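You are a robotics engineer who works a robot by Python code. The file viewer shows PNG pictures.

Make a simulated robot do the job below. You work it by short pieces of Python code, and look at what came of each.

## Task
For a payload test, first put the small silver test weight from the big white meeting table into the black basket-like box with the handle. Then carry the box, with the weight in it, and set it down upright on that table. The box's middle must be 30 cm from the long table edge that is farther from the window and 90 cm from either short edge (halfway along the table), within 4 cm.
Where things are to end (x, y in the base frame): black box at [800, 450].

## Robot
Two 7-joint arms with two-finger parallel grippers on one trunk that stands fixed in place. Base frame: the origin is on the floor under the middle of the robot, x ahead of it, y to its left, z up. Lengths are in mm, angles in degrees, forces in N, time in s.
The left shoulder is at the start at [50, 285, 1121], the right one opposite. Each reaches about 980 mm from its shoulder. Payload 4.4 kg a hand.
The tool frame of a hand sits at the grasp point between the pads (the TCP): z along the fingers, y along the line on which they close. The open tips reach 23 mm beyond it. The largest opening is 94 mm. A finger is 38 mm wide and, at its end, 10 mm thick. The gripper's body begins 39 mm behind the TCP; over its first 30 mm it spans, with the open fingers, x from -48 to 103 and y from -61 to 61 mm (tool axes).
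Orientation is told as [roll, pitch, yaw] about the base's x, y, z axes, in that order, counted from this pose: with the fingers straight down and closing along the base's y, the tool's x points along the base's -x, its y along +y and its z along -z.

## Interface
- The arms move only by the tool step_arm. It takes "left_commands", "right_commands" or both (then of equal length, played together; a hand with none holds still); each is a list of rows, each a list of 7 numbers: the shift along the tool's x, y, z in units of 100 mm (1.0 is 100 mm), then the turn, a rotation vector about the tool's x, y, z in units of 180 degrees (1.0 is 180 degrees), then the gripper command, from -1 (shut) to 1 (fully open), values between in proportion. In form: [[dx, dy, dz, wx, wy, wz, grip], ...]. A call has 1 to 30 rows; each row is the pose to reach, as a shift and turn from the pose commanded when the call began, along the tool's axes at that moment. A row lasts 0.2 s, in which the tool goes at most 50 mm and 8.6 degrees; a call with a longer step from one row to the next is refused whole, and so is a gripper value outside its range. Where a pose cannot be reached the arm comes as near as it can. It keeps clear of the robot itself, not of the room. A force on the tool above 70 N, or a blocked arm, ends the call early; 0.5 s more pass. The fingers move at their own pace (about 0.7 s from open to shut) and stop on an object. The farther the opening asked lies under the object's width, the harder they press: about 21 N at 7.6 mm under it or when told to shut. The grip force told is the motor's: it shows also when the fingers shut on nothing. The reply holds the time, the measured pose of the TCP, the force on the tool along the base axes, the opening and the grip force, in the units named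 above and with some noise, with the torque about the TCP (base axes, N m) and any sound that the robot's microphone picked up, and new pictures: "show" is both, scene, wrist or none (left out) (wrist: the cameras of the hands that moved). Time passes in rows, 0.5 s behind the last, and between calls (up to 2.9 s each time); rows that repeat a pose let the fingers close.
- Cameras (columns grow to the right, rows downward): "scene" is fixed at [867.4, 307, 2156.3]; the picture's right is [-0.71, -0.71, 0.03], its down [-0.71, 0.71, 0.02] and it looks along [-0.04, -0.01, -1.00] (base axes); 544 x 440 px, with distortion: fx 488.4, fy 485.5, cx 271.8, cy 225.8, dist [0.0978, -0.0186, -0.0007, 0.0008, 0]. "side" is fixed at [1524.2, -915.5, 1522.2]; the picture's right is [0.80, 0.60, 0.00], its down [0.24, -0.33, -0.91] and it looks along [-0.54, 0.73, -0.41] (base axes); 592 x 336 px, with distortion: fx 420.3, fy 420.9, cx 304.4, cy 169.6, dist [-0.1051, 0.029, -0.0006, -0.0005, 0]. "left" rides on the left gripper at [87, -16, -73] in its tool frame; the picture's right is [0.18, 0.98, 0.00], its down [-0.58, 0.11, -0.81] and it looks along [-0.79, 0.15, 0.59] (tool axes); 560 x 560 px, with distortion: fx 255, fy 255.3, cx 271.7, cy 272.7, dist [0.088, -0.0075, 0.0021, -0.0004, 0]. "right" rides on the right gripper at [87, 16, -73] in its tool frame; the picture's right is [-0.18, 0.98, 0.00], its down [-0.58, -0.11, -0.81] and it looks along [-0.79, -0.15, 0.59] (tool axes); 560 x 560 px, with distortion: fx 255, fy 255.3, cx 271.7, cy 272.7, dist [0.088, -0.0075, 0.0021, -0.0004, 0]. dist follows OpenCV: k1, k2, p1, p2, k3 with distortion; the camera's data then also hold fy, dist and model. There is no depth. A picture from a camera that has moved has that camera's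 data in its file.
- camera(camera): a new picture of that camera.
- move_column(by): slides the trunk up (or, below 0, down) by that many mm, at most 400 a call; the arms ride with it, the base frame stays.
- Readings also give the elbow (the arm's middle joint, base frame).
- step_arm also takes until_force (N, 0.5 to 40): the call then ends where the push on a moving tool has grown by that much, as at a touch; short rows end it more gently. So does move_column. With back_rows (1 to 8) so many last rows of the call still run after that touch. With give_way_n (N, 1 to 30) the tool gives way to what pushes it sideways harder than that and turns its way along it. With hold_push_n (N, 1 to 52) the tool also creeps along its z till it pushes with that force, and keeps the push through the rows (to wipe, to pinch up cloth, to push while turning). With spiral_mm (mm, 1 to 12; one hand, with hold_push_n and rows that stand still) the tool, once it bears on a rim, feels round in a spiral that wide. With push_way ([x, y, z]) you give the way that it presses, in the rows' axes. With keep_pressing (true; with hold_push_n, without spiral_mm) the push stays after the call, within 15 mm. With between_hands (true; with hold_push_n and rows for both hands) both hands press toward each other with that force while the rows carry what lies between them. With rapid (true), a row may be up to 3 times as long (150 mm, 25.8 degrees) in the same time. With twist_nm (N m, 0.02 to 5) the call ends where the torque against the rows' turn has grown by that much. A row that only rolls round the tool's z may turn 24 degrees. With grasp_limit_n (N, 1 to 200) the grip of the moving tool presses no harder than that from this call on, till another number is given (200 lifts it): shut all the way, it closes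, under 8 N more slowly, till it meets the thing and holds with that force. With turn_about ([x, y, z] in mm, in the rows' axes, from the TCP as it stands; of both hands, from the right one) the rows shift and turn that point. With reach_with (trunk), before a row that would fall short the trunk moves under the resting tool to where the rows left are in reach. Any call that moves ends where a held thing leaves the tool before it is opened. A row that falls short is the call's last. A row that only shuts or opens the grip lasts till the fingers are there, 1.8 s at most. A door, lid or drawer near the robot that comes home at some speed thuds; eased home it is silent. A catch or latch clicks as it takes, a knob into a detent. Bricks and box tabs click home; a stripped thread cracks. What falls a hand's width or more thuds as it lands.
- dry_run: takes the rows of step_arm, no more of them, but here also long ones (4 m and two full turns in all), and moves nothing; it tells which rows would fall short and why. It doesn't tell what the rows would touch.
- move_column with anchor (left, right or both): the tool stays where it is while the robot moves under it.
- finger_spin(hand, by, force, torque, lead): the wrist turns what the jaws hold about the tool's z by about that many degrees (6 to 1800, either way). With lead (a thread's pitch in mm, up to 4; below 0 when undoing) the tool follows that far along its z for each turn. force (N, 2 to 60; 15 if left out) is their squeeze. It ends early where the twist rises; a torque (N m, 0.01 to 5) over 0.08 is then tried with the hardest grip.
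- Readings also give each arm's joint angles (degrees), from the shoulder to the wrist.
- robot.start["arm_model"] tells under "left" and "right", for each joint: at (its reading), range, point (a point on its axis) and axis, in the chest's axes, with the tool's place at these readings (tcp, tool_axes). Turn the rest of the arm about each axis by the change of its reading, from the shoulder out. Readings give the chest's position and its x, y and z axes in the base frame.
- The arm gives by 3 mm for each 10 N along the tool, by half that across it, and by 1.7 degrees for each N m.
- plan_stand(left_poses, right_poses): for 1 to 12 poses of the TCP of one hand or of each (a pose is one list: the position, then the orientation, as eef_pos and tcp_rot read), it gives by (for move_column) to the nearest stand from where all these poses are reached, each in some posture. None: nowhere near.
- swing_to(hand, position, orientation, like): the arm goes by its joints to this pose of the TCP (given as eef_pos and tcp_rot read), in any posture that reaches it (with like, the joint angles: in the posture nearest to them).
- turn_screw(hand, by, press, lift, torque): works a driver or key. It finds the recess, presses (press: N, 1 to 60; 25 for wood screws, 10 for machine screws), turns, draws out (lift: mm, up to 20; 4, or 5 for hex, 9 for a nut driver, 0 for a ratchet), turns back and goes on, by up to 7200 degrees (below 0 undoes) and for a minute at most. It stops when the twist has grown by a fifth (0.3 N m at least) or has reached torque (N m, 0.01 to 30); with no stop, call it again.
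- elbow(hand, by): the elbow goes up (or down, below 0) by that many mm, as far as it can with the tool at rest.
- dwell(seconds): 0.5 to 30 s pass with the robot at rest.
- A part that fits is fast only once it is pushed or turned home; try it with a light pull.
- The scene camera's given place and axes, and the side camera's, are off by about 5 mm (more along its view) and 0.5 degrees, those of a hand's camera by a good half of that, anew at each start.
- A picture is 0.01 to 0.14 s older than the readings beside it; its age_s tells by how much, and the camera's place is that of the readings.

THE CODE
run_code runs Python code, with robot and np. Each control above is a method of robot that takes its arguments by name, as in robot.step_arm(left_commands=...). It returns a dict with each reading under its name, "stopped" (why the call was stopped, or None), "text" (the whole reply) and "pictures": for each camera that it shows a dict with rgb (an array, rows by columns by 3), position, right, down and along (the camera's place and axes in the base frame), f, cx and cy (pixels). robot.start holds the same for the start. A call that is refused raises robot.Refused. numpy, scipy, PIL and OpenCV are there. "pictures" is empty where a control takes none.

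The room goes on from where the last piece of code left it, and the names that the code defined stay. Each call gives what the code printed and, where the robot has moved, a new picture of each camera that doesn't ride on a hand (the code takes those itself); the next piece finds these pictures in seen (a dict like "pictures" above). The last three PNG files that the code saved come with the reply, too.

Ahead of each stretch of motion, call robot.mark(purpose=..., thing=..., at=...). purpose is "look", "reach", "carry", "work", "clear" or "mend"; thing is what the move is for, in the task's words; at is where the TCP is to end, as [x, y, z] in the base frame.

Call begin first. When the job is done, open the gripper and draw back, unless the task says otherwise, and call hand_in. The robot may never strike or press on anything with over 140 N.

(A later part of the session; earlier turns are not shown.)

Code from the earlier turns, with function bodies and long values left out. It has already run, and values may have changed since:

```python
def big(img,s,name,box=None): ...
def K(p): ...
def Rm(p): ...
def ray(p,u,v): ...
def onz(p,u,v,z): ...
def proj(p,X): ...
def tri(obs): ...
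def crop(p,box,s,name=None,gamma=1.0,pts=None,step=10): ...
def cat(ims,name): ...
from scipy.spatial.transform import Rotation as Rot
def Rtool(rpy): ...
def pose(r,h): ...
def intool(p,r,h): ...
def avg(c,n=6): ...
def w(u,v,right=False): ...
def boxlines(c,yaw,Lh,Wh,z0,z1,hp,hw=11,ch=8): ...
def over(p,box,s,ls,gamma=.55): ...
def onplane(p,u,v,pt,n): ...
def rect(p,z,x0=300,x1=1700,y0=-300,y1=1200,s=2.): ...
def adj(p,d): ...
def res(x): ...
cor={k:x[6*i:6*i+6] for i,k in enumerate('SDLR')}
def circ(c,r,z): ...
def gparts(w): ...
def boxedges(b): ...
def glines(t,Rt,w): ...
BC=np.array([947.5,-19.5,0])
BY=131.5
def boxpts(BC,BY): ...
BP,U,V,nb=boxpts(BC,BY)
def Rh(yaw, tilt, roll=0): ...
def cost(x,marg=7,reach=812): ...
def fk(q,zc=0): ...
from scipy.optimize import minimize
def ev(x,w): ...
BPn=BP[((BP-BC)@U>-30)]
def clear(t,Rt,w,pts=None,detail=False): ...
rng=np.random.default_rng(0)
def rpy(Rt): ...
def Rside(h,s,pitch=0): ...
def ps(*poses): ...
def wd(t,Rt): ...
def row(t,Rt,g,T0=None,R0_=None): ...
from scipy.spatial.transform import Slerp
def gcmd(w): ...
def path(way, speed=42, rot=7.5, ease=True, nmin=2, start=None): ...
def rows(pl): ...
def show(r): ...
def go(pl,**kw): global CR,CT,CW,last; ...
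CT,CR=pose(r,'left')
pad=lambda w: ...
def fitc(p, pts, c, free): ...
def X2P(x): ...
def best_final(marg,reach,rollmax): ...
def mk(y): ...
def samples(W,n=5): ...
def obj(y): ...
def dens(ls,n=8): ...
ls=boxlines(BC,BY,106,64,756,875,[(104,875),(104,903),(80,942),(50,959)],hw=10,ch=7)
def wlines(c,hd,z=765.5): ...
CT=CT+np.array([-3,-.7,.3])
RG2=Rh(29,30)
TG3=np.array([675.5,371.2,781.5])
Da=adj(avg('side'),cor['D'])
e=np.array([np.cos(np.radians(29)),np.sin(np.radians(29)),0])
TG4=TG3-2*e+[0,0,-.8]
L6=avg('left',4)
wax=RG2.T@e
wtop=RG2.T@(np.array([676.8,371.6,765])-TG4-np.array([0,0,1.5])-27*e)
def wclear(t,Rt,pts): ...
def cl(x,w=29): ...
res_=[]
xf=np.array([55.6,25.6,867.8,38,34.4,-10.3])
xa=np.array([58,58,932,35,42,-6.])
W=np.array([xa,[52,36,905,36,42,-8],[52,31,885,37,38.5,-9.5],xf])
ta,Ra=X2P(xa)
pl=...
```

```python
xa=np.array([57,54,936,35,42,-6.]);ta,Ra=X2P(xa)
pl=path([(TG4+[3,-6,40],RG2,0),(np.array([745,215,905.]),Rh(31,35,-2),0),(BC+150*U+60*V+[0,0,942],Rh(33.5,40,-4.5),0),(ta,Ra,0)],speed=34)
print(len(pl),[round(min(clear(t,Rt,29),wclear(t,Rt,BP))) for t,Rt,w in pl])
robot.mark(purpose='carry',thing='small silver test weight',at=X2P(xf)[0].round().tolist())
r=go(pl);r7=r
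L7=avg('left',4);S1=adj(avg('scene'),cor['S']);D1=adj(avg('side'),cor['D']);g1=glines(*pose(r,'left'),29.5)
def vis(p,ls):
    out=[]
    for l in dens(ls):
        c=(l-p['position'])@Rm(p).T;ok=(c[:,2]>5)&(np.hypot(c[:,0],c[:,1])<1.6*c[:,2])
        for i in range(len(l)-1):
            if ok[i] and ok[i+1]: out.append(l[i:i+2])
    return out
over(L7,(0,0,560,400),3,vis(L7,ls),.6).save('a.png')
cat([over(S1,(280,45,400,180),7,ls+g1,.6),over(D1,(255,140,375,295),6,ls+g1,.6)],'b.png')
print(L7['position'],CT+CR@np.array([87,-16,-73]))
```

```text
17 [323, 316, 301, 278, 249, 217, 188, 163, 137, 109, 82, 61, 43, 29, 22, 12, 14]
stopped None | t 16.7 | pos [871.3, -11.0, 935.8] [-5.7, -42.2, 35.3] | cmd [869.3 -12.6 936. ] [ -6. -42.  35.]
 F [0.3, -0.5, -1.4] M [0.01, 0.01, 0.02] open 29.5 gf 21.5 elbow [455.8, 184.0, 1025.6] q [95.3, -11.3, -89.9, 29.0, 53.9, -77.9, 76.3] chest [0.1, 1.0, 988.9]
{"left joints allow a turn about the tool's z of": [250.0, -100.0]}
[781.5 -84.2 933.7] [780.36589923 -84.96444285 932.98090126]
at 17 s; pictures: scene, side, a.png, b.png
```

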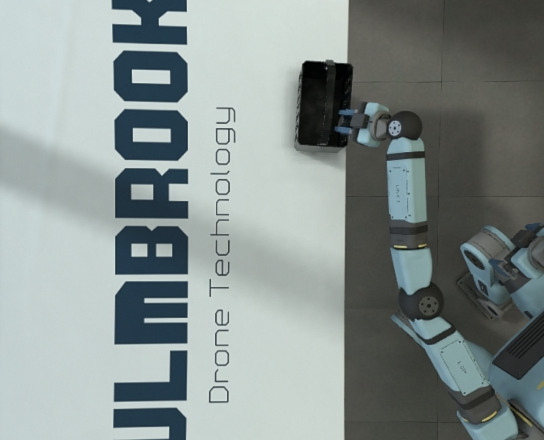

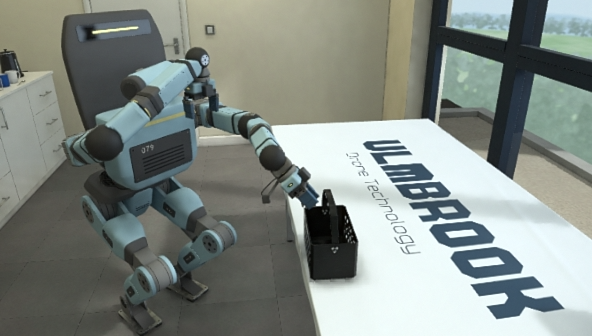

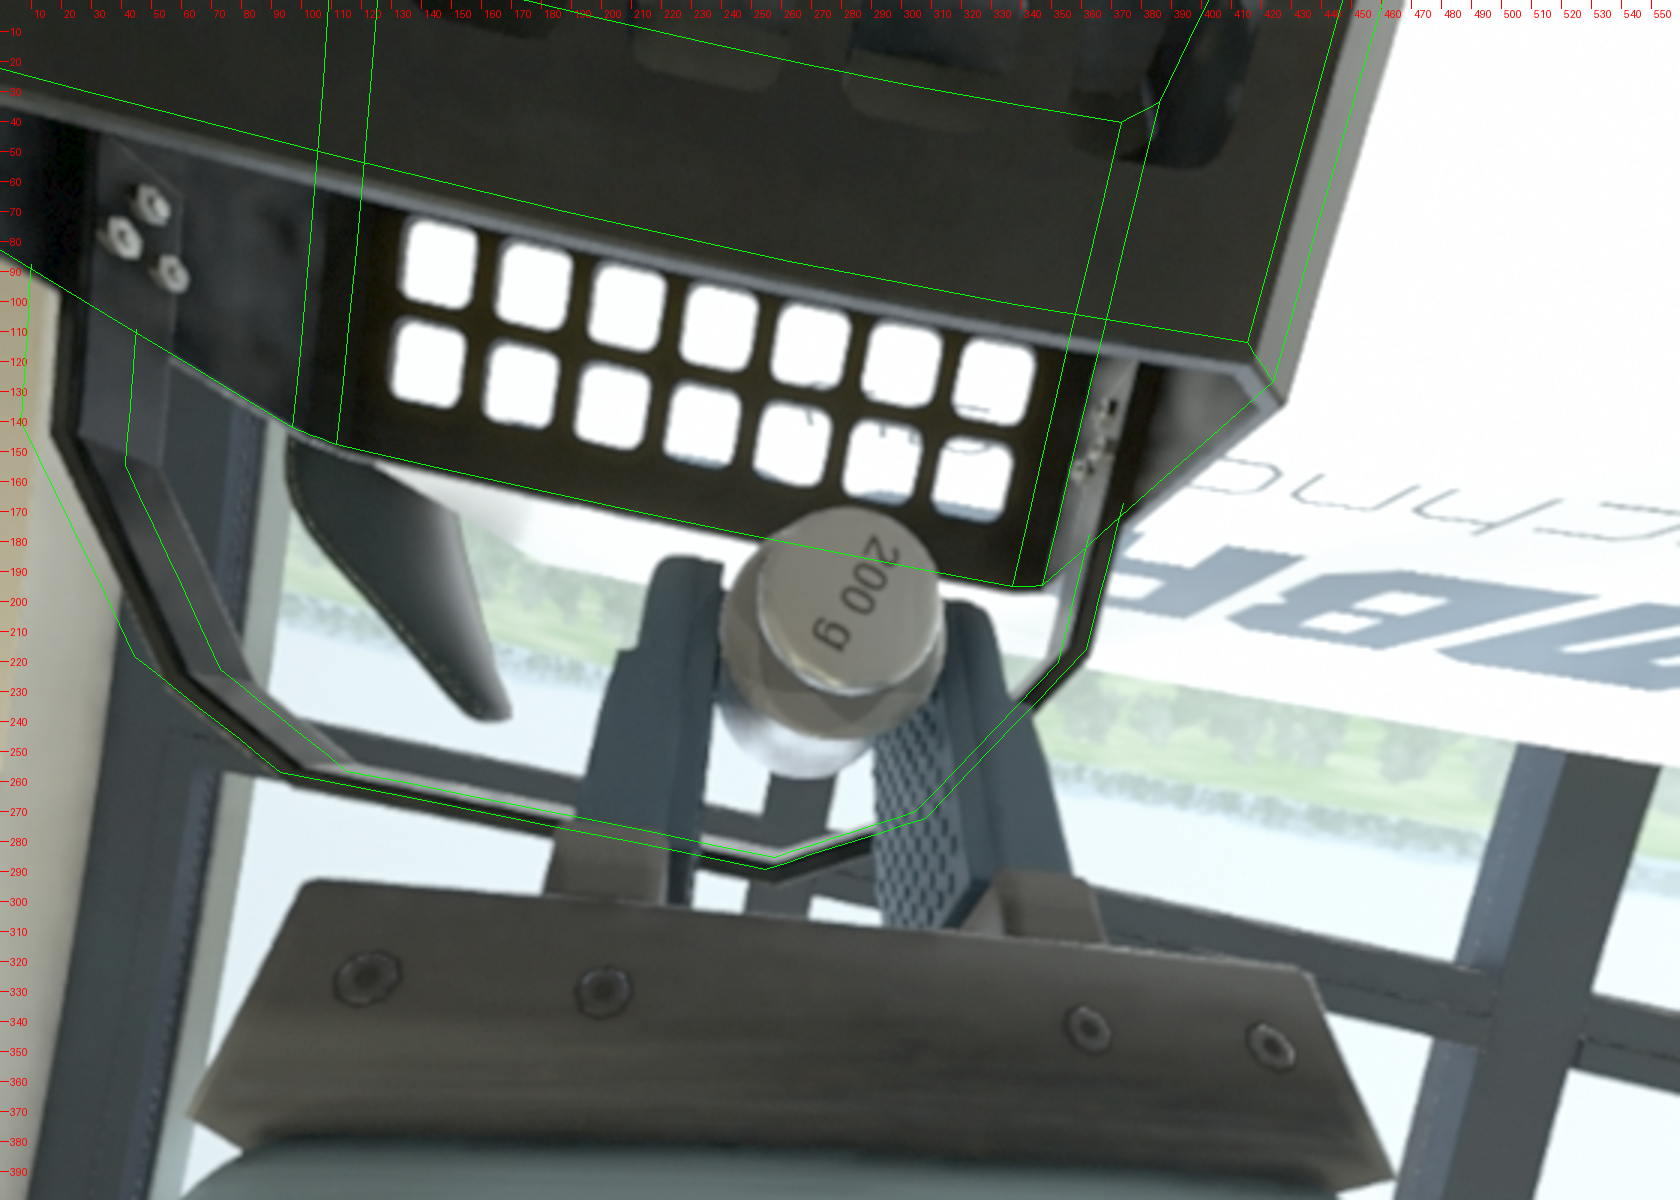

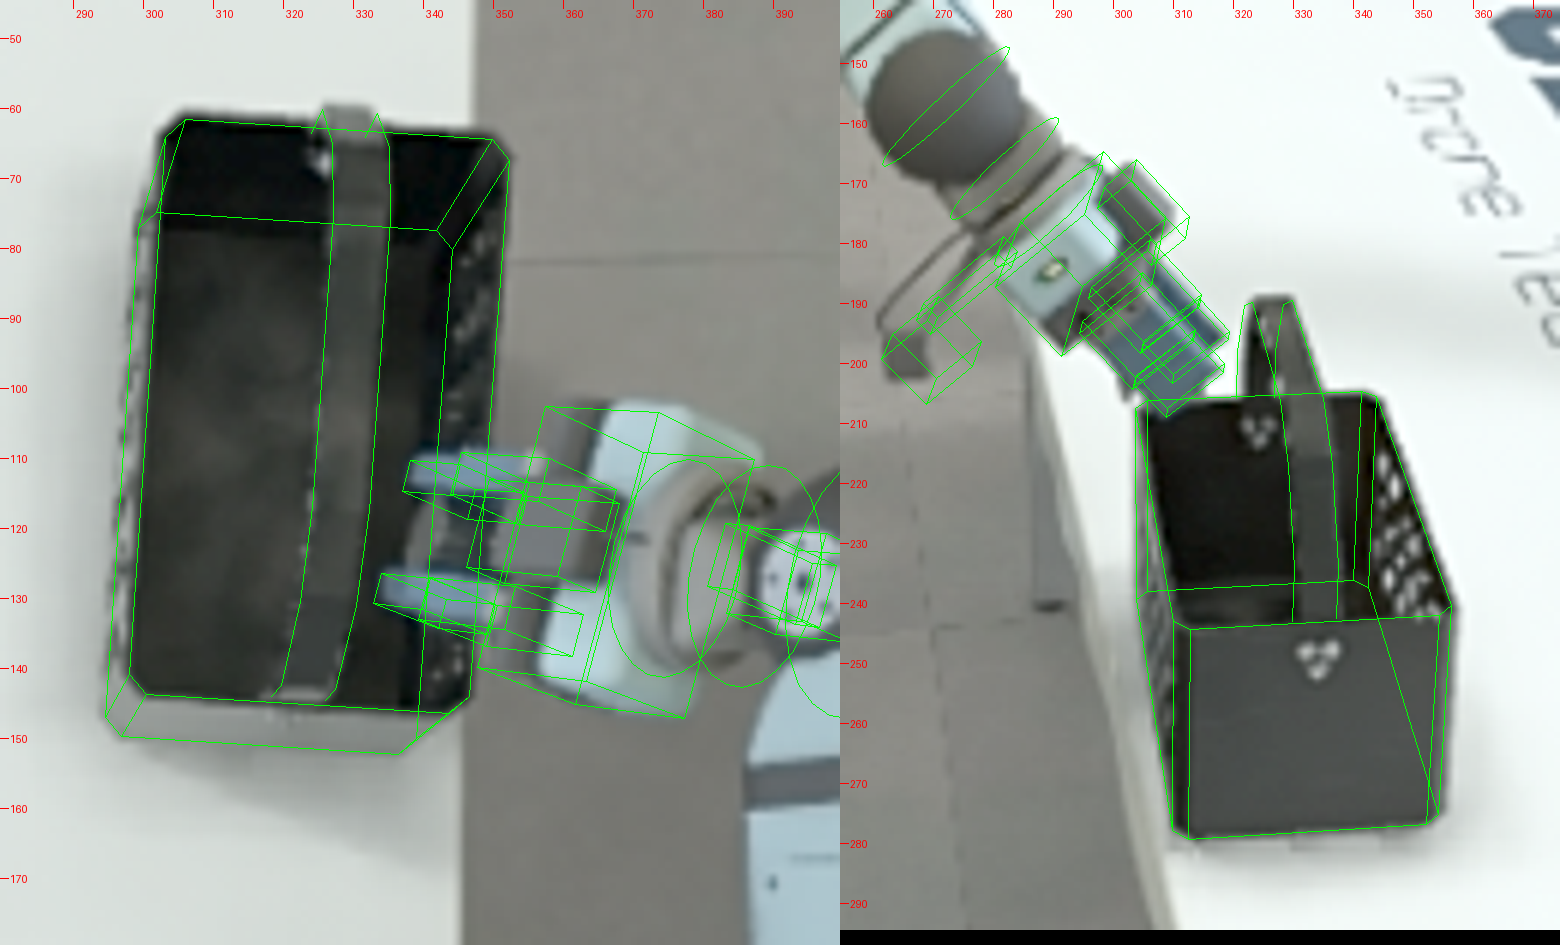

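```python
Lc=dict(L7);Lc['position']=L7['position']+np.array([0,0,-1.5])
def uvz(X): return np.array([(X-BC)@U,(X-BC)@V,X[2]]).round(1)
for nm,pts,z in [('near rim',[(0,34),(200,83),(412,120.5),(428,134)],876),('far rim',[(130,153),(250,181),(340,196.5)],876),('end rim',[(400,153),(375,173)],876)]:
    print(nm,[uvz(onz(Lc,u,v,z)) for u,v in pts])
for uv in [(97,261.5),(258,294),(258,289),(100,257),(364,218),(344,238),(56,222),(17,145)]:
    print(uv,uvz(onplane(Lc,*uv,BC+10*V,V)))
def mk(y): return np.vstack([xa,y.reshape(-1,6),xf])
y0=np.array([[52,35,912,36,42,-8],[52,30,888,37,38.5,-9.5]],float)
def obj(y):
    W=mk(y);sm=samples(W,6);c=np.array([cl(x).min() for x in sm]);d=np.array([wd(*X2P(x)) for x in W])
    return np.sum(np.maximum(0,11-c)**2)+np.sum(np.maximum(0,d-814)**2)+.03*np.sum(np.diff(W[:,:3],axis=0)**2)+.5*np.sum(np.diff(W[:,3:],axis=0)**2)
o=minimize(obj,y0.ravel(),method='Powell',options={'maxiter':8,'xtol':.05});W=mk(o.x);print(W.round(1))
for x in samples(W,4):print(x.round(),cl(x).round(),wd(*X2P(x)))
```

```text
near rim [array([-53.4,  62. , 876. ]), array([ 18.7,  62.6, 876. ]), array([ 98.4,  64.3, 876. ]), array([108.1,  57.2, 876. ])]
far rim [array([-79.4, -57.5, 876. ]), array([ 22.1, -63.8, 876. ]), array([100.6, -56.8, 876. ])]
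end rim [array([106.4,  38.2, 876. ]), array([105.8,   8.7, 876. ])]
(97, 261.5) [-47.4  10.  959.8]
(258, 294) [ 52.6  10.  960. ]
(258, 289) [ 51.9  10.  956.9]
(100, 257) [-46.1  10.  956.7]
(364, 218) [105.5  10.  902.3]
(344, 238) [ 96.8  10.  916. ]
(56, 222) [-73.5  10.  941.2]
(17, 145) [-98.4  10.  902.6]
[[ 57.   54.  936.   35.   42.   -6. ]
 [ 48.6  31.4 912.1  37.6  43.1  -8.2]
 [ 46.4  29.9 886.6  40.   43.5 -10.2]
 [ 55.6  25.6 867.8  38.   34.4 -10.3]]
[ 57.  54. 936.  35.  42.  -6.] [ 14.  30.  25.  33.  56.  53. 102. 121.  81.  26.] 799.8
[ 55.  48. 930.  36.  42.  -7.] [ 14.  29.  19.  29.  48.  44.  93. 114.  74.  19.] 803.3
[ 53.  43. 924.  36.  43.  -7.] [ 14.  27.  13.  28.  40.  36.  85. 106.  66.  13.] 806.9
[ 51.  37. 918.  37.  43.  -8.] [14. 27. 11. 28. 33. 28. 77. 97. 59. 11.] 810.5
[ 49.  31. 912.  38.  43.  -8.] [16. 27. 11. 28. 26. 20. 69. 89. 51. 13.] 814.1
[ 48.  31. 906.  38.  43.  -9.] [19. 24. 13. 23. 23. 15. 66. 84. 49. 12.] 814.4
[ 48.  31. 899.  39.  43.  -9.] [22. 20. 16. 19. 21. 12. 64. 79. 48. 11.] 814.6
[ 47.  30. 893.  39.  43. -10.] [20. 16. 16. 15. 21. 10. 62. 74. 46. 10.] 814.9
[ 46.  30. 887.  40.  44. -10.] [21. 15. 12. 11. 16.  9. 61. 69. 46.  9.] 815.1
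[ 49.  29. 882.  39.  41. -10.] [21. 15. 10.  9. 13.  8. 60. 66. 41. 10.] 814.8
[ 51.  28. 877.  39.  39. -10.] [22. 16.  9.  7. 10.  7. 58. 62. 37. 10.] 814.6
[ 53.  27. 873.  38.  37. -10.] [23. 16.  8.  6.  7.  6. 57. 59. 33. 11.] 814.7
at 17 s; pictures: none, as the robot has not moved
```

```python
W2=W+np.array([1.3,1.5,0,0,0,0])
pl=path([(*X2P(x),0) for x in W2[1:]],speed=12,rot=3,ease=False)
print(len(pl),robot.dry_run(left_commands=rows(pl))['text'])
robot.mark(purpose='carry',thing='small silver test weight',at=pl[-1][0].round().tolist())
r=go(pl,until_force=4);r8=r
L8=avg('left',4);S1=adj(avg('scene'),cor['S']);D1=adj(avg('side'),cor['D']);g1=glines(*pose(r,'left'),29.5)
over(L8,(0,60,560,460),3,vis(L8,ls),.6).save('a.png')
cat([over(S1,(280,45,400,180),7,ls,.6),over(D1,(255,140,375,295),6,ls,.6)],'b.png')
print(uvz(np.array(r['left_eef_pos'])),L8['position'],CT+CR@np.array([87,-16,-73]))
```

```text
8 every row is in reach
stopped None | t 20.4 | pos [889.9, 8.4, 866.7] [-10.5, -34.5, 38.2] | cmd [889.5   5.2 867.8] [-10.3 -34.4  38. ]
 F [-0.2, -0.1, -2.6] M [-0.04, 0.02, -0.02] open 29.5 gf 20.6 elbow [458.3, 178.6, 987.7] q [89.9, -12.0, -85.3, 21.5, 55.5, -71.1, 73.1] chest [0.2, 1.2, 988.9]
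{"left joints allow a turn about the tool's z of": [240.0, -100.0]}
[ 59.1  24.7 866.7] [802.2 -66.2 881.7] [801.33932906 -67.1334091  880.27101291]
at 20 s; pictures: scene, side, a.png, b.png
```

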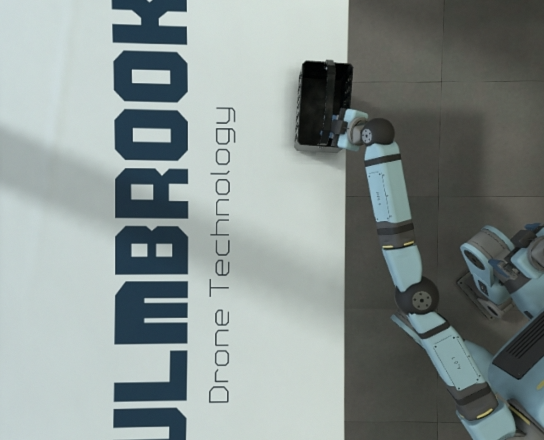

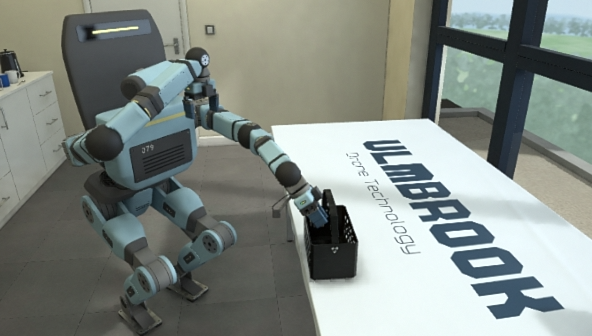

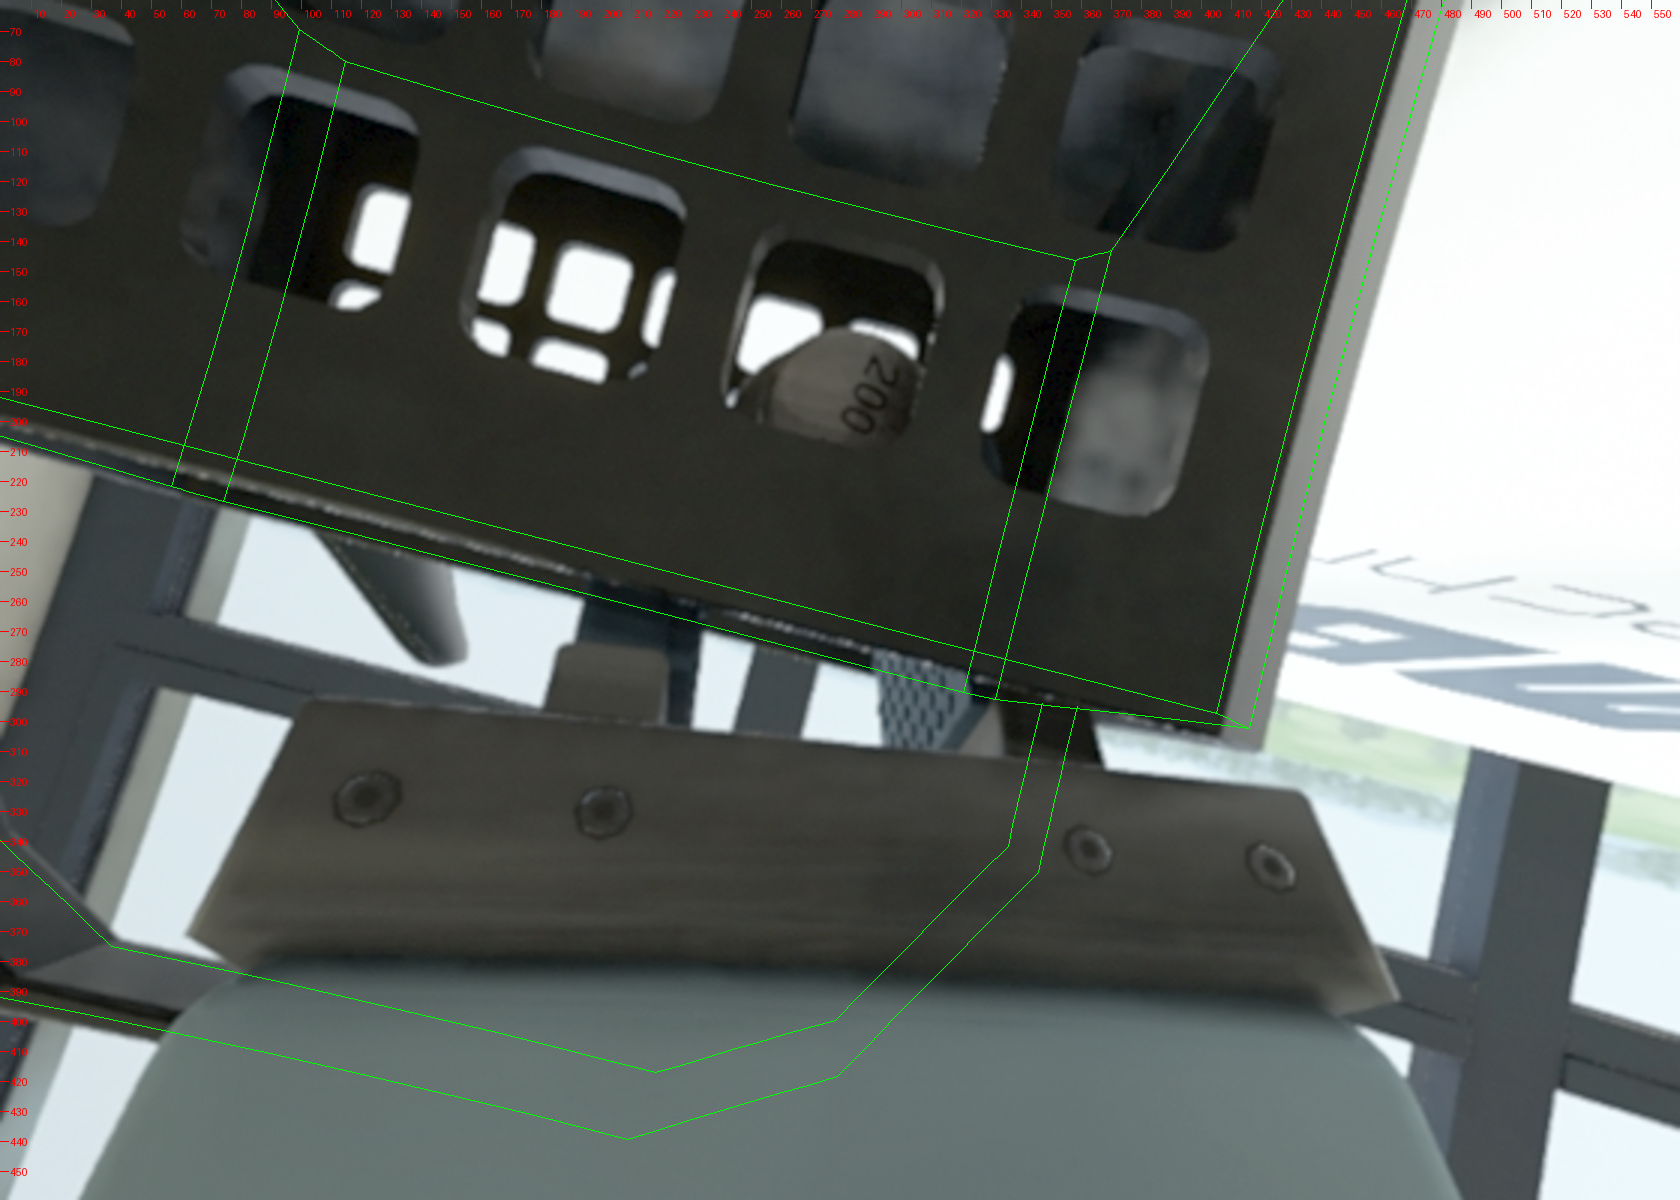

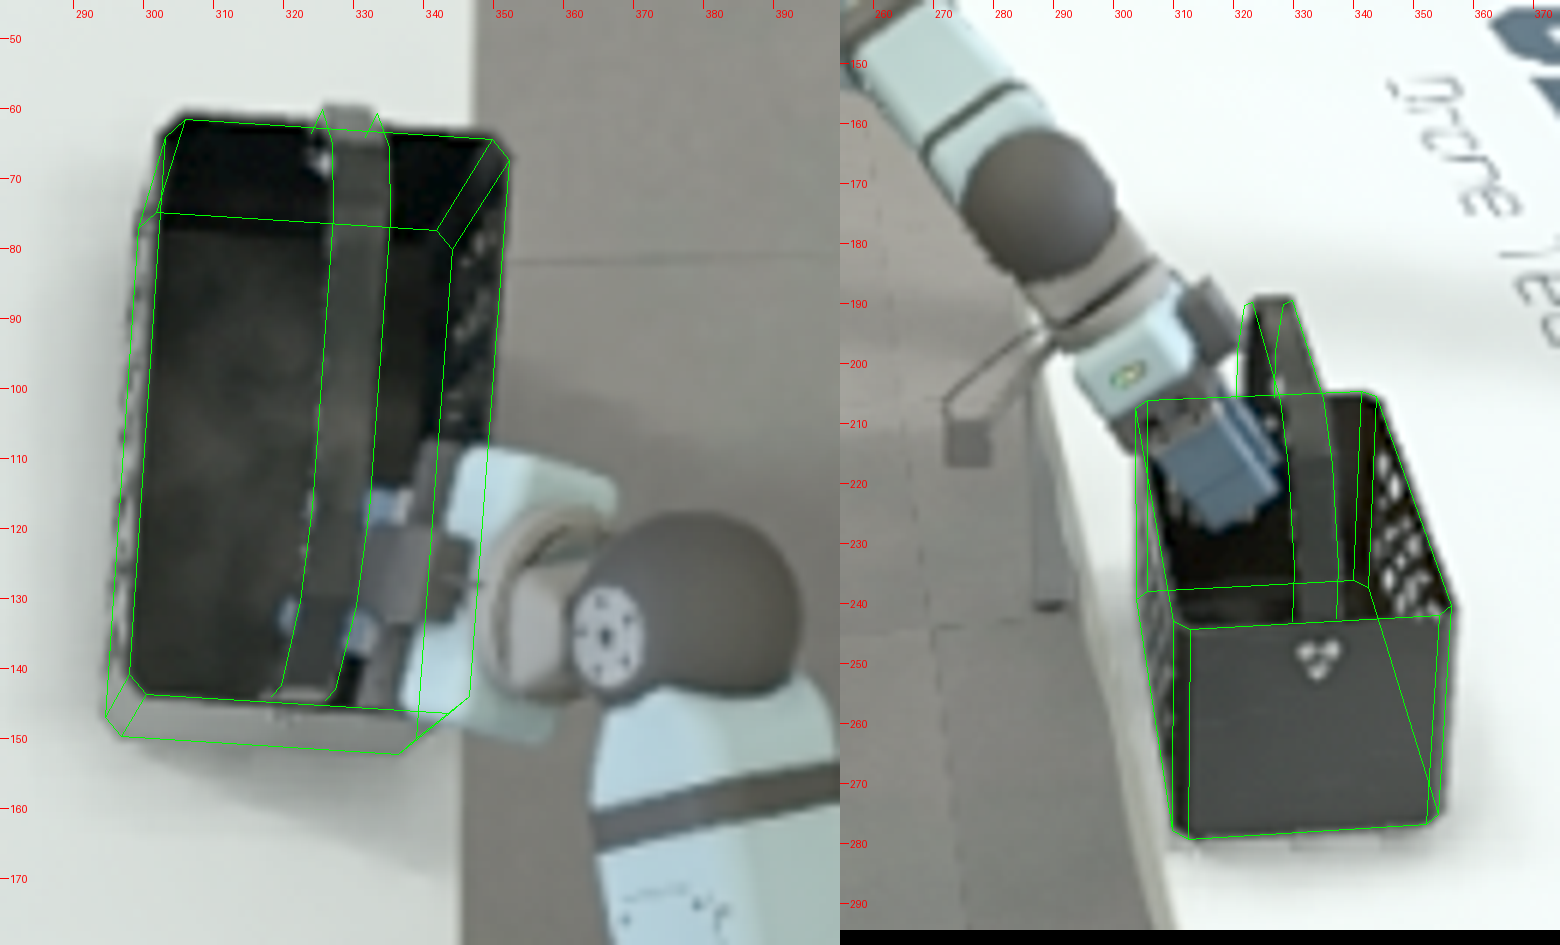

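```python
robot.mark(purpose='clear',thing='small silver test weight',at=CT.round().tolist())
r=go([(CT.copy(),CR.copy(),36)])
print(r['text'][-300:])
L9=avg('left',4);S1=adj(avg('scene'),cor['S']);D1=adj(avg('side'),cor['D'])
crop(L9,(0,0,560,400),2,'a.png',gamma=.6,step=20)
cat([over(S1,(280,45,400,180),7,ls[1:2],.6),over(D1,(255,140,375,295),6,ls[:2],.6)],'b.png')
```

```text
stopped None | t 21.1 | pos [889.7, 8.0, 867.0] [-10.4, -34.5, 38.2] | cmd [889.5   5.2 867.8] [-10.3 -34.4  38. ]
 F [0.4, -0.1, -0.2] M [0.0, 0.02, 0.0] open 35.7 gf 0.2 elbow [456.7, 176.4, 987.7] q [89.9, -12.1, -85.3, 21.3, 55.5, -71.0, 73.0] chest [-0.1, 0.9, 988.9]
{'left_mean force': [0.02, 0.02, -0.44], 'right_mean force': [0.14, 0.11, 0.01], "left joints allow a turn about the tool's z of": [240.0, -100.0]}
 [108.4, 15.8, -64.7, 99.6, -65.2, 115.2, -86.5]
right_elbow: [437.6, -382.0, 1129.5]
left joints allow a turn about the tool's z of: [240.0, -100.0]
trunk travel left (down, up): [-70.0, 494.0]
chest position: [-0.1, 0.9, 988.9]
chest axes: [[1.0, 0.0, -0.0001], [0.0, 1.0, 0.0], [0.0001, 0.0, 1.0]]
at 21 s; pictures: scene, side, a.png, b.png
```

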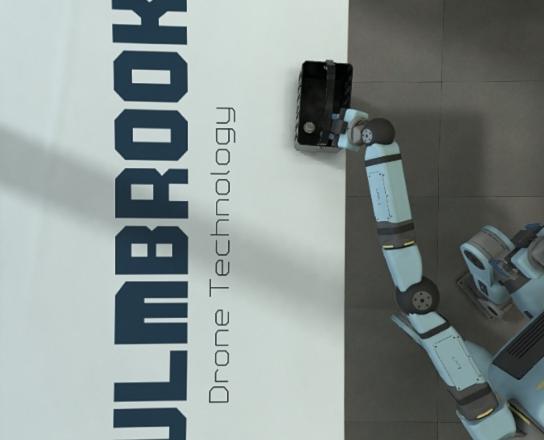

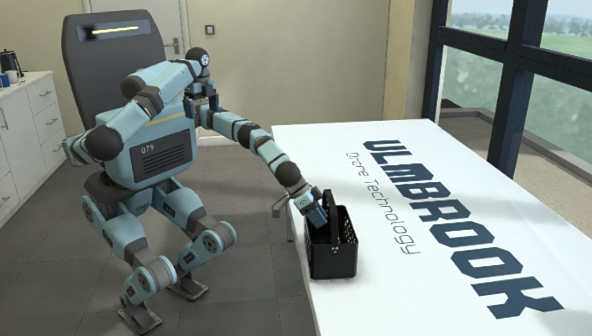

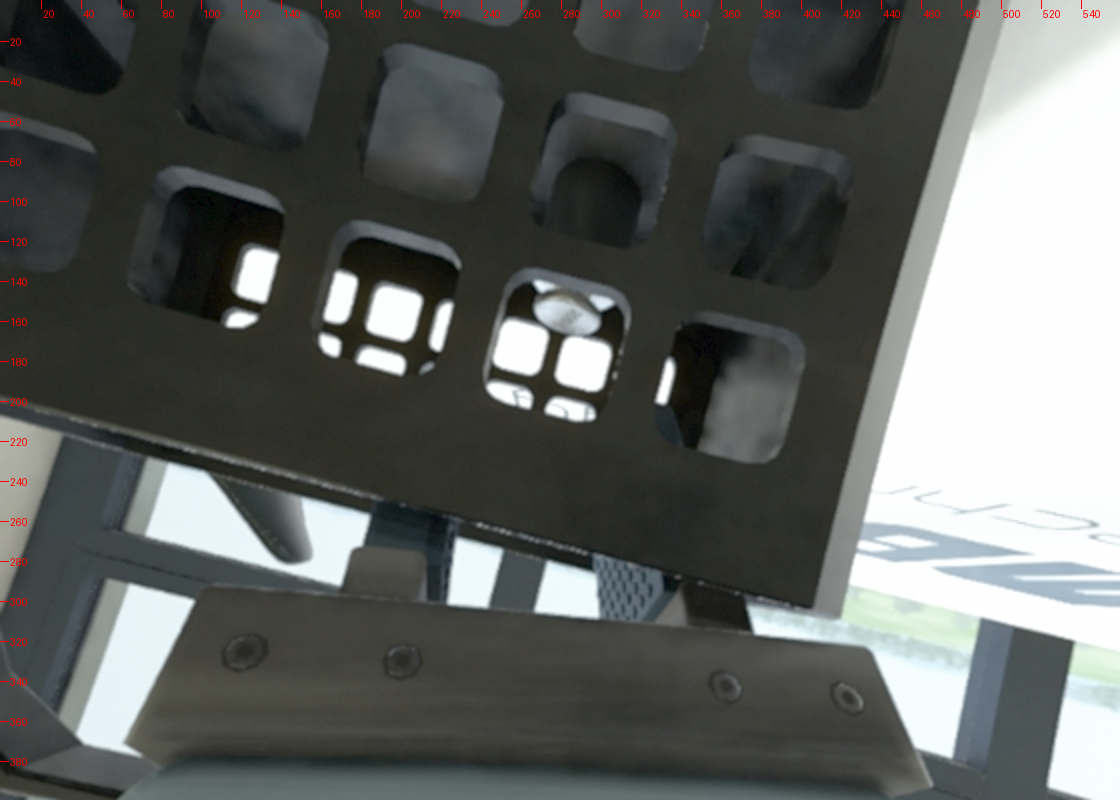

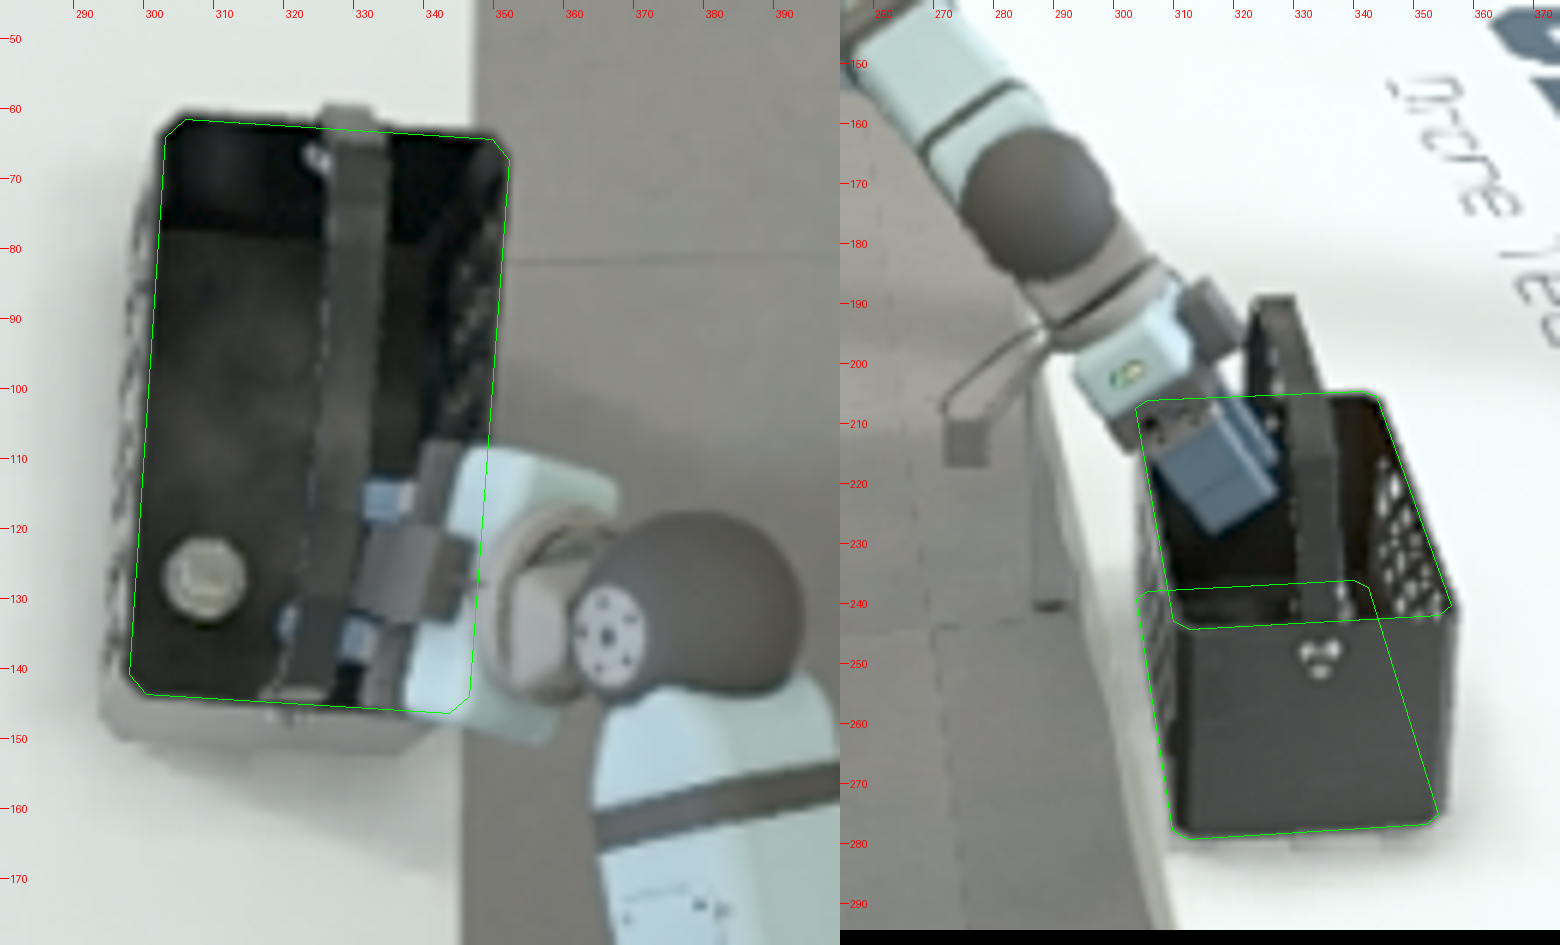

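```python
print(uvz(onz(S1,307.7,127,805)))
BC=BC+2.0*U-1.3*V;BP,U,V,nb=boxpts(BC,BY)
RH=Rside(17,1);TH=BC+12*U+2.5*V+[0,0,959.]
TPH=TH-58*RH[:,2]
BCo=BC-2.0*U+1.3*V
def X2Po(x): return BCo+x[0]*U+x[1]*V+[0,0,x[2]],Rh(*x[3:])
out=path([(*X2Po(x),36) for x in W2[2:0:-1]],speed=16,rot=4,ease=False)
tA,RA=X2Po(W2[0])
sl=Slerp([0,1],Rot.from_matrix([RA,RH]))
turn=path([(tA+[0,0,3],sl(.03).as_matrix(),36),(BC+50*U+70*V+[0,0,955],sl(.4).as_matrix(),42),(TPH,RH,50)],speed=30,rot=8,start=out[-1],ease=True)
pl=out+turn
for t,Rt,w in pl: print(uvz(t),round(clear(t,Rt,w),1),wd(t,Rt))
print(clear(TH,RH,50,BP,True).round(),wd(TH,RH))
print(len(pl),robot.dry_run(left_commands=rows(pl+[(TH,RH,50),(TH+[0,0,40],RH,50),(np.array([790,458,1000.]),RH,50),(np.array([790,458,959.]),RH,50)]))['text'])
```

```text
[ 48.5 -34.7 805. ]
[ 49.1  30.8 873.5] 2.5 814.4
[ 46.   32.5 882.7] 6.3 814.0
[ 46.1  33.  894.8] 12.9 813.5
[ 47.9  34.2 912.1] 10.5 812.4
[ 51.9  44.  923.6] 12.6 805.7
[ 56.1  57.5 939.9] 12.9 798.6
[ 54.6  61.5 945.1] 15.0 799.0
[ 53.1  64.9 949. ] 18.9 799.1
[ 51.7  67.4 951.7] 22.7 798.7
[ 50.6  69.1 953.6] 25.7 797.5
[ 50.1  69.9 954.8] 28.0 795.4
[ 49.8  70.  955.6] 30.1 792.5
[ 49.2  69.5 956.4] 31.4 789.4
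[ 48.3  68.6 957. ] 31.6 786.0
[ 47.   67.4 957.6] 30.3 782.6
[ 45.4  65.7 958.1] 29.4 779.0
[ 43.5  63.6 958.5] 28.6 775.5
[ 41.3  61.2 958.8] 28.0 772.2
[ 38.8  58.4 958.9] 28.9 769.0
[ 36.9  56.3 959. ] 30.2 767.1
[ 36.1  55.3 959. ] 29.1 766.3
[26. 24. 26. 24. 16. 39. 22. 47. 42.] 808.4
21 every row is in reach
at 21 s; pictures: scene, side
```

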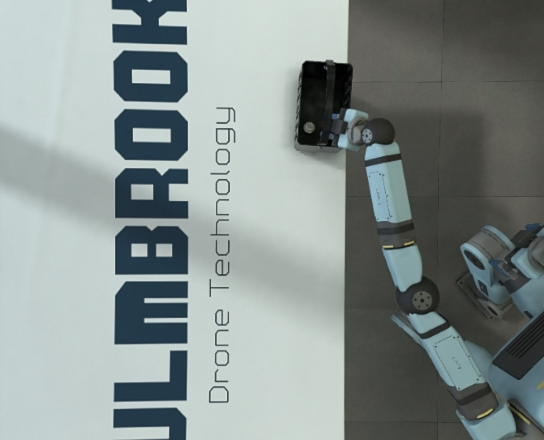

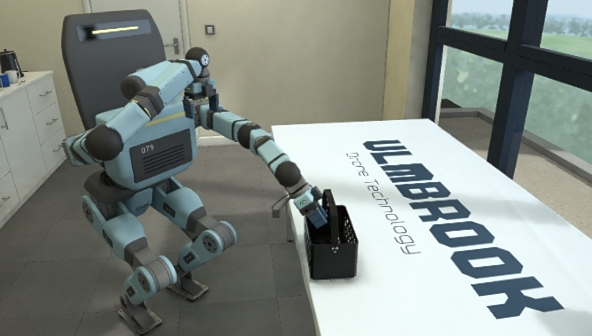

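```python
out=path([(*X2Po(x),36) for x in [np.array([52.5,27,877,38.8,38,-10.3]),W2[2]+[0,-1,2,0,0,0],W2[1]]],speed=16,rot=4,ease=False)
turn=path([(tA+[0,0,3],sl(.03).as_matrix(),36),(BC+50*U+68*V+[0,0,955],sl(.4).as_matrix(),42),(TPH,RH,50)],speed=30,rot=8,start=out[-1],ease=True)
pl=out+turn
print([round(clear(t,Rt,w),1) for t,Rt,w in pl[:6]])
robot.mark(purpose='clear',thing='small silver test weight',at=out[-1][0].round().tolist())
robot.mark(purpose='reach',thing='black box with the handle',at=TH.round().tolist())
r=go(pl);r10=r
ls=boxlines(BC,BY,106,64,756,876,[(103,875),(103,903),(79,941),(50,960)],hw=10,ch=7)
L10=avg('left',4);S1=adj(avg('scene'),cor['S']);D1=adj(avg('side'),cor['D']);g1=glines(*pose(r,'left'),50)
over(L10,(0,0,560,400),3,vis(L10,ls),.6).save('a.png')
cat([over(S1,(280,45,400,180),7,ls+g1[:24],.6),over(D1,(255,140,375,295),6,ls+g1[:24],.6)],'b.png')
print(uvz(np.array(r['left_eef_pos'])),L10['position'],CT+CR@np.array([87,-16,-73]))
```

```text
[np.float64(6.8), np.float64(8.7), np.float64(12.2), np.float64(10.5), np.float64(12.6), np.float64(12.9)]
stopped None | t 25.8 | pos [884.7, -24.1, 959.4] [90.0, -0.1, -72.7] | cmd [881.9 -26.8 959. ] [ 90.  -0. -73.]
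 F [-0.2, -0.1, -0.5] M [-0.01, 0.02, 0.02] open 48.9 gf 0.0 elbow [457.2, 205.3, 1058.8] q [101.2, -8.6, -122.0, 47.1, 24.8, -66.2, 17.2] chest [0.7, 0.2, 986.5]
{"left joints allow a turn about the tool's z of": [200.0, -190.0]}
[ 36.2  51.4 959.4] [788.2  37.8 944.6] [786.61231112  35.08805648 943.        ]
at 26 s; pictures: scene, side, a.png, b.png
```

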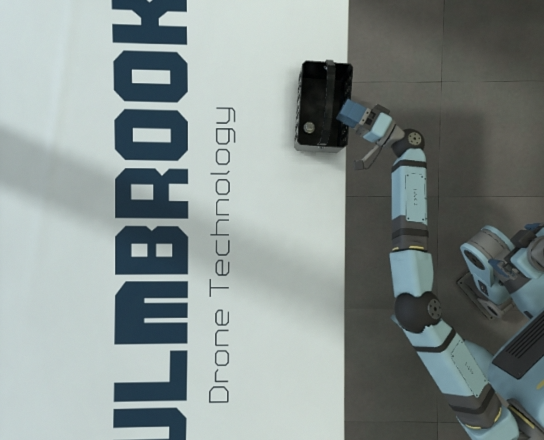

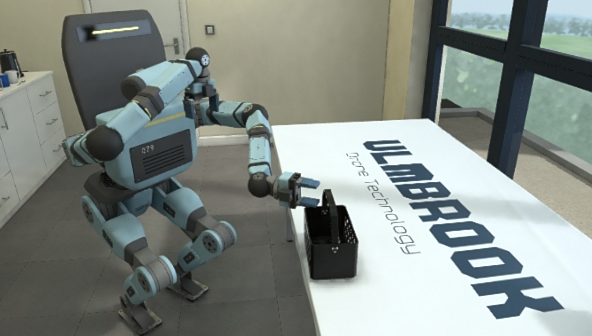

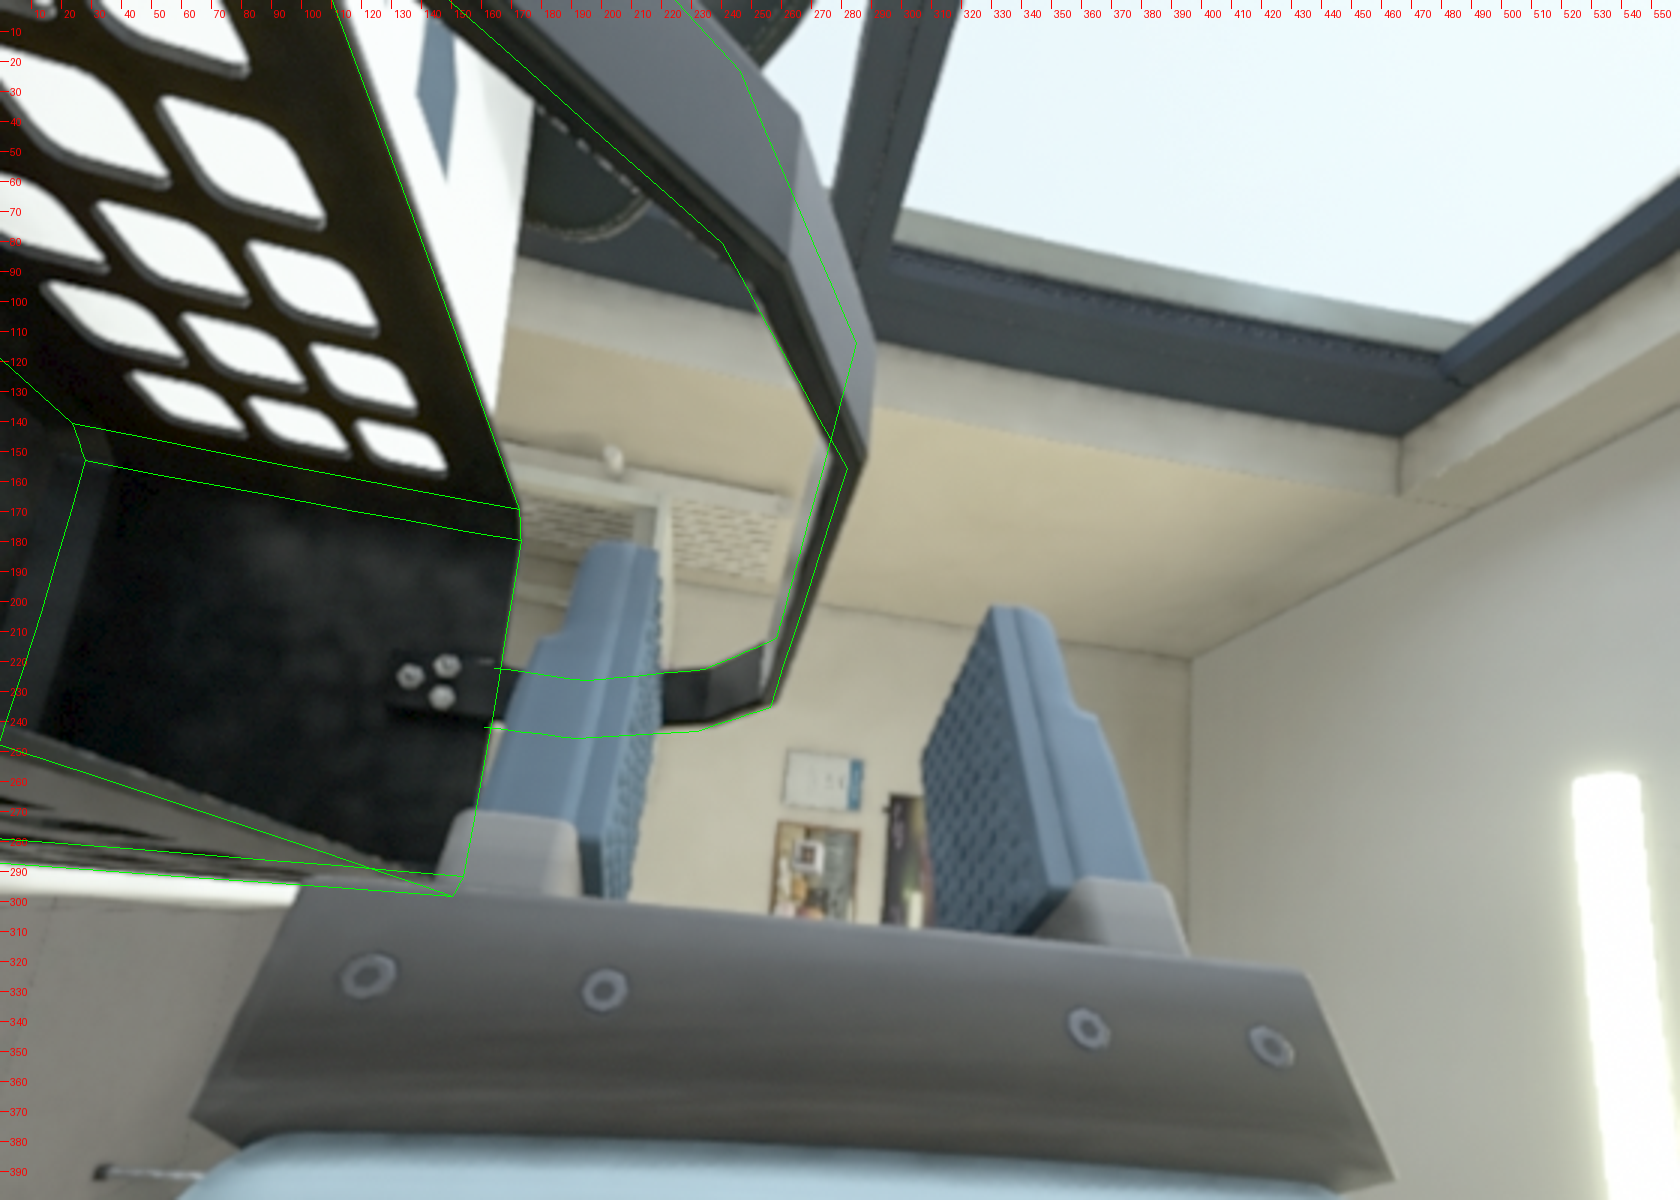

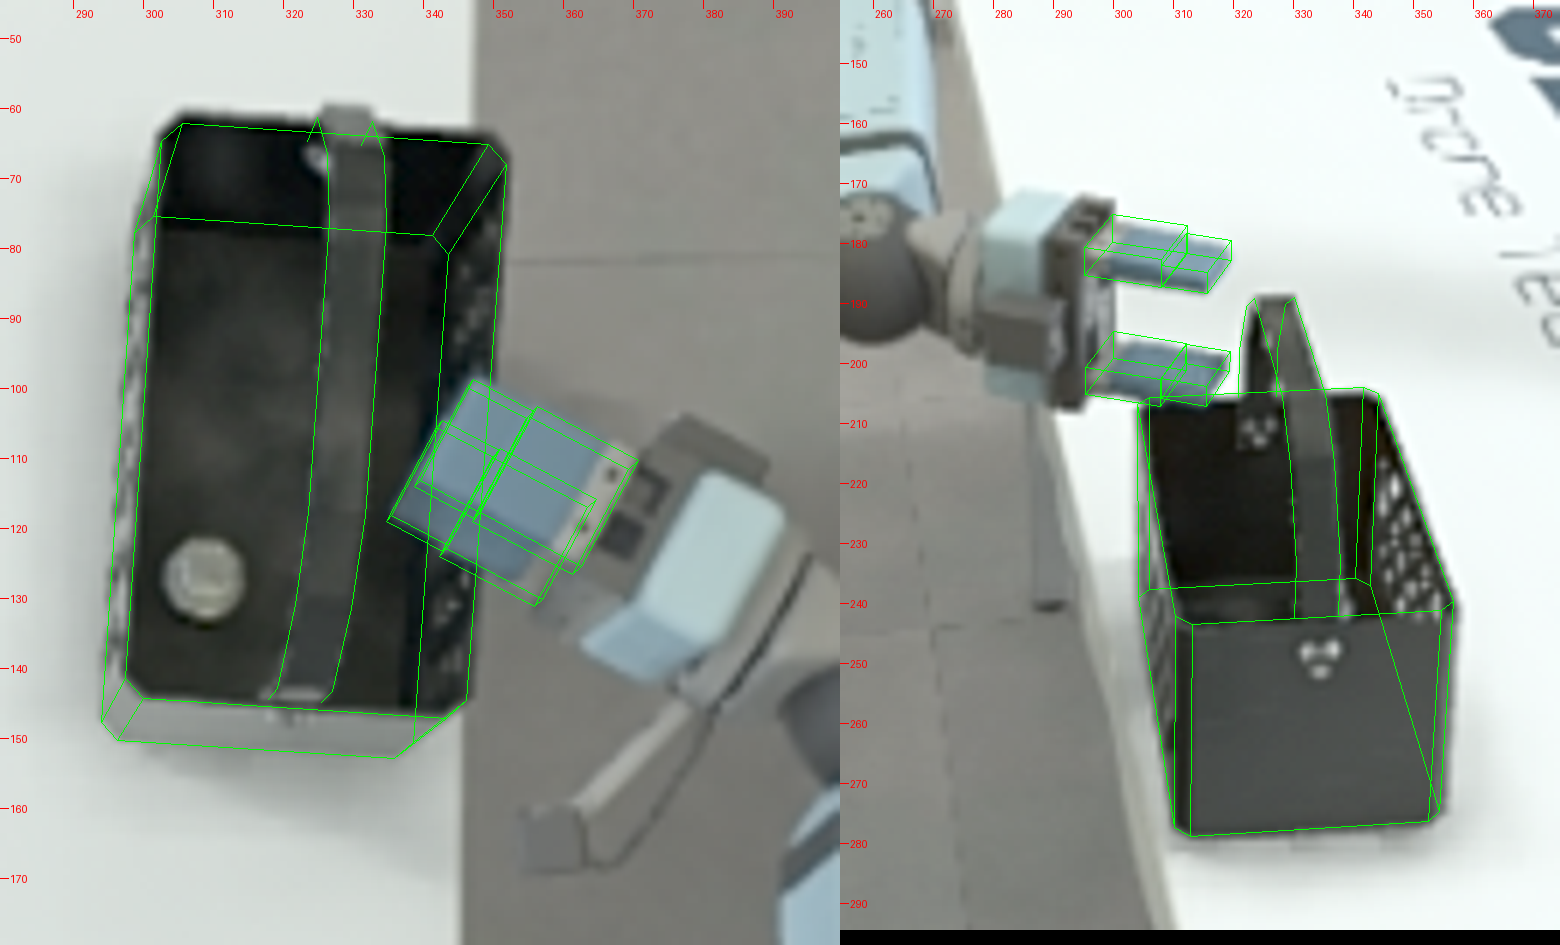

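```python
TH=BC+12*U+3.5*V+[0,0,959.8]
robot.mark(purpose='reach',thing='black box with the handle',at=TH.round().tolist())
pl=path([(TH,RH,26)],speed=22,nmin=4)
r=go(pl+[(TH,RH,10),(TH,RH,0)]);r11=r
L11=avg('left',4);S1=adj(avg('scene'),cor['S']);D1=adj(avg('side'),cor['D']);g1=glines(*pose(r,'left'),4)
over(L11,(0,0,560,400),2,vis(L11,ls),.6).save('a.png')
cat([over(S1,(280,45,400,180),7,ls,.6),over(D1,(255,140,375,295),6,ls,.6)],'b.png')
print(uvz(np.array(r['left_eef_pos'])))
```

```text
stopped None | t 28.7 | pos [938.5, -7.9, 960.1] [89.8, 0.1, -72.7] | cmd [936.6 -10.5 959.8] [ 90.  -0. -73.]
 F [0.5, -0.1, 0.6] M [-0.1, -0.03, 0.0] open 5.5 gf 21.2 elbow [453.4, 160.5, 1011.5] q [94.8, -14.6, -120.7, 24.8, 25.0, -53.5, 10.5] chest [1.2, 0.3, 986.5]
{'left_mean force': [-0.43, 0.05, -0.05], 'right_mean force': [-0.01, 0.02, -0.1], "left joints allow a turn about the tool's z of": [190.0, -170.0]}
[1.270e+01 4.000e-01 9.601e+02]
at 29 s; pictures: scene, side, a.png, b.png
```

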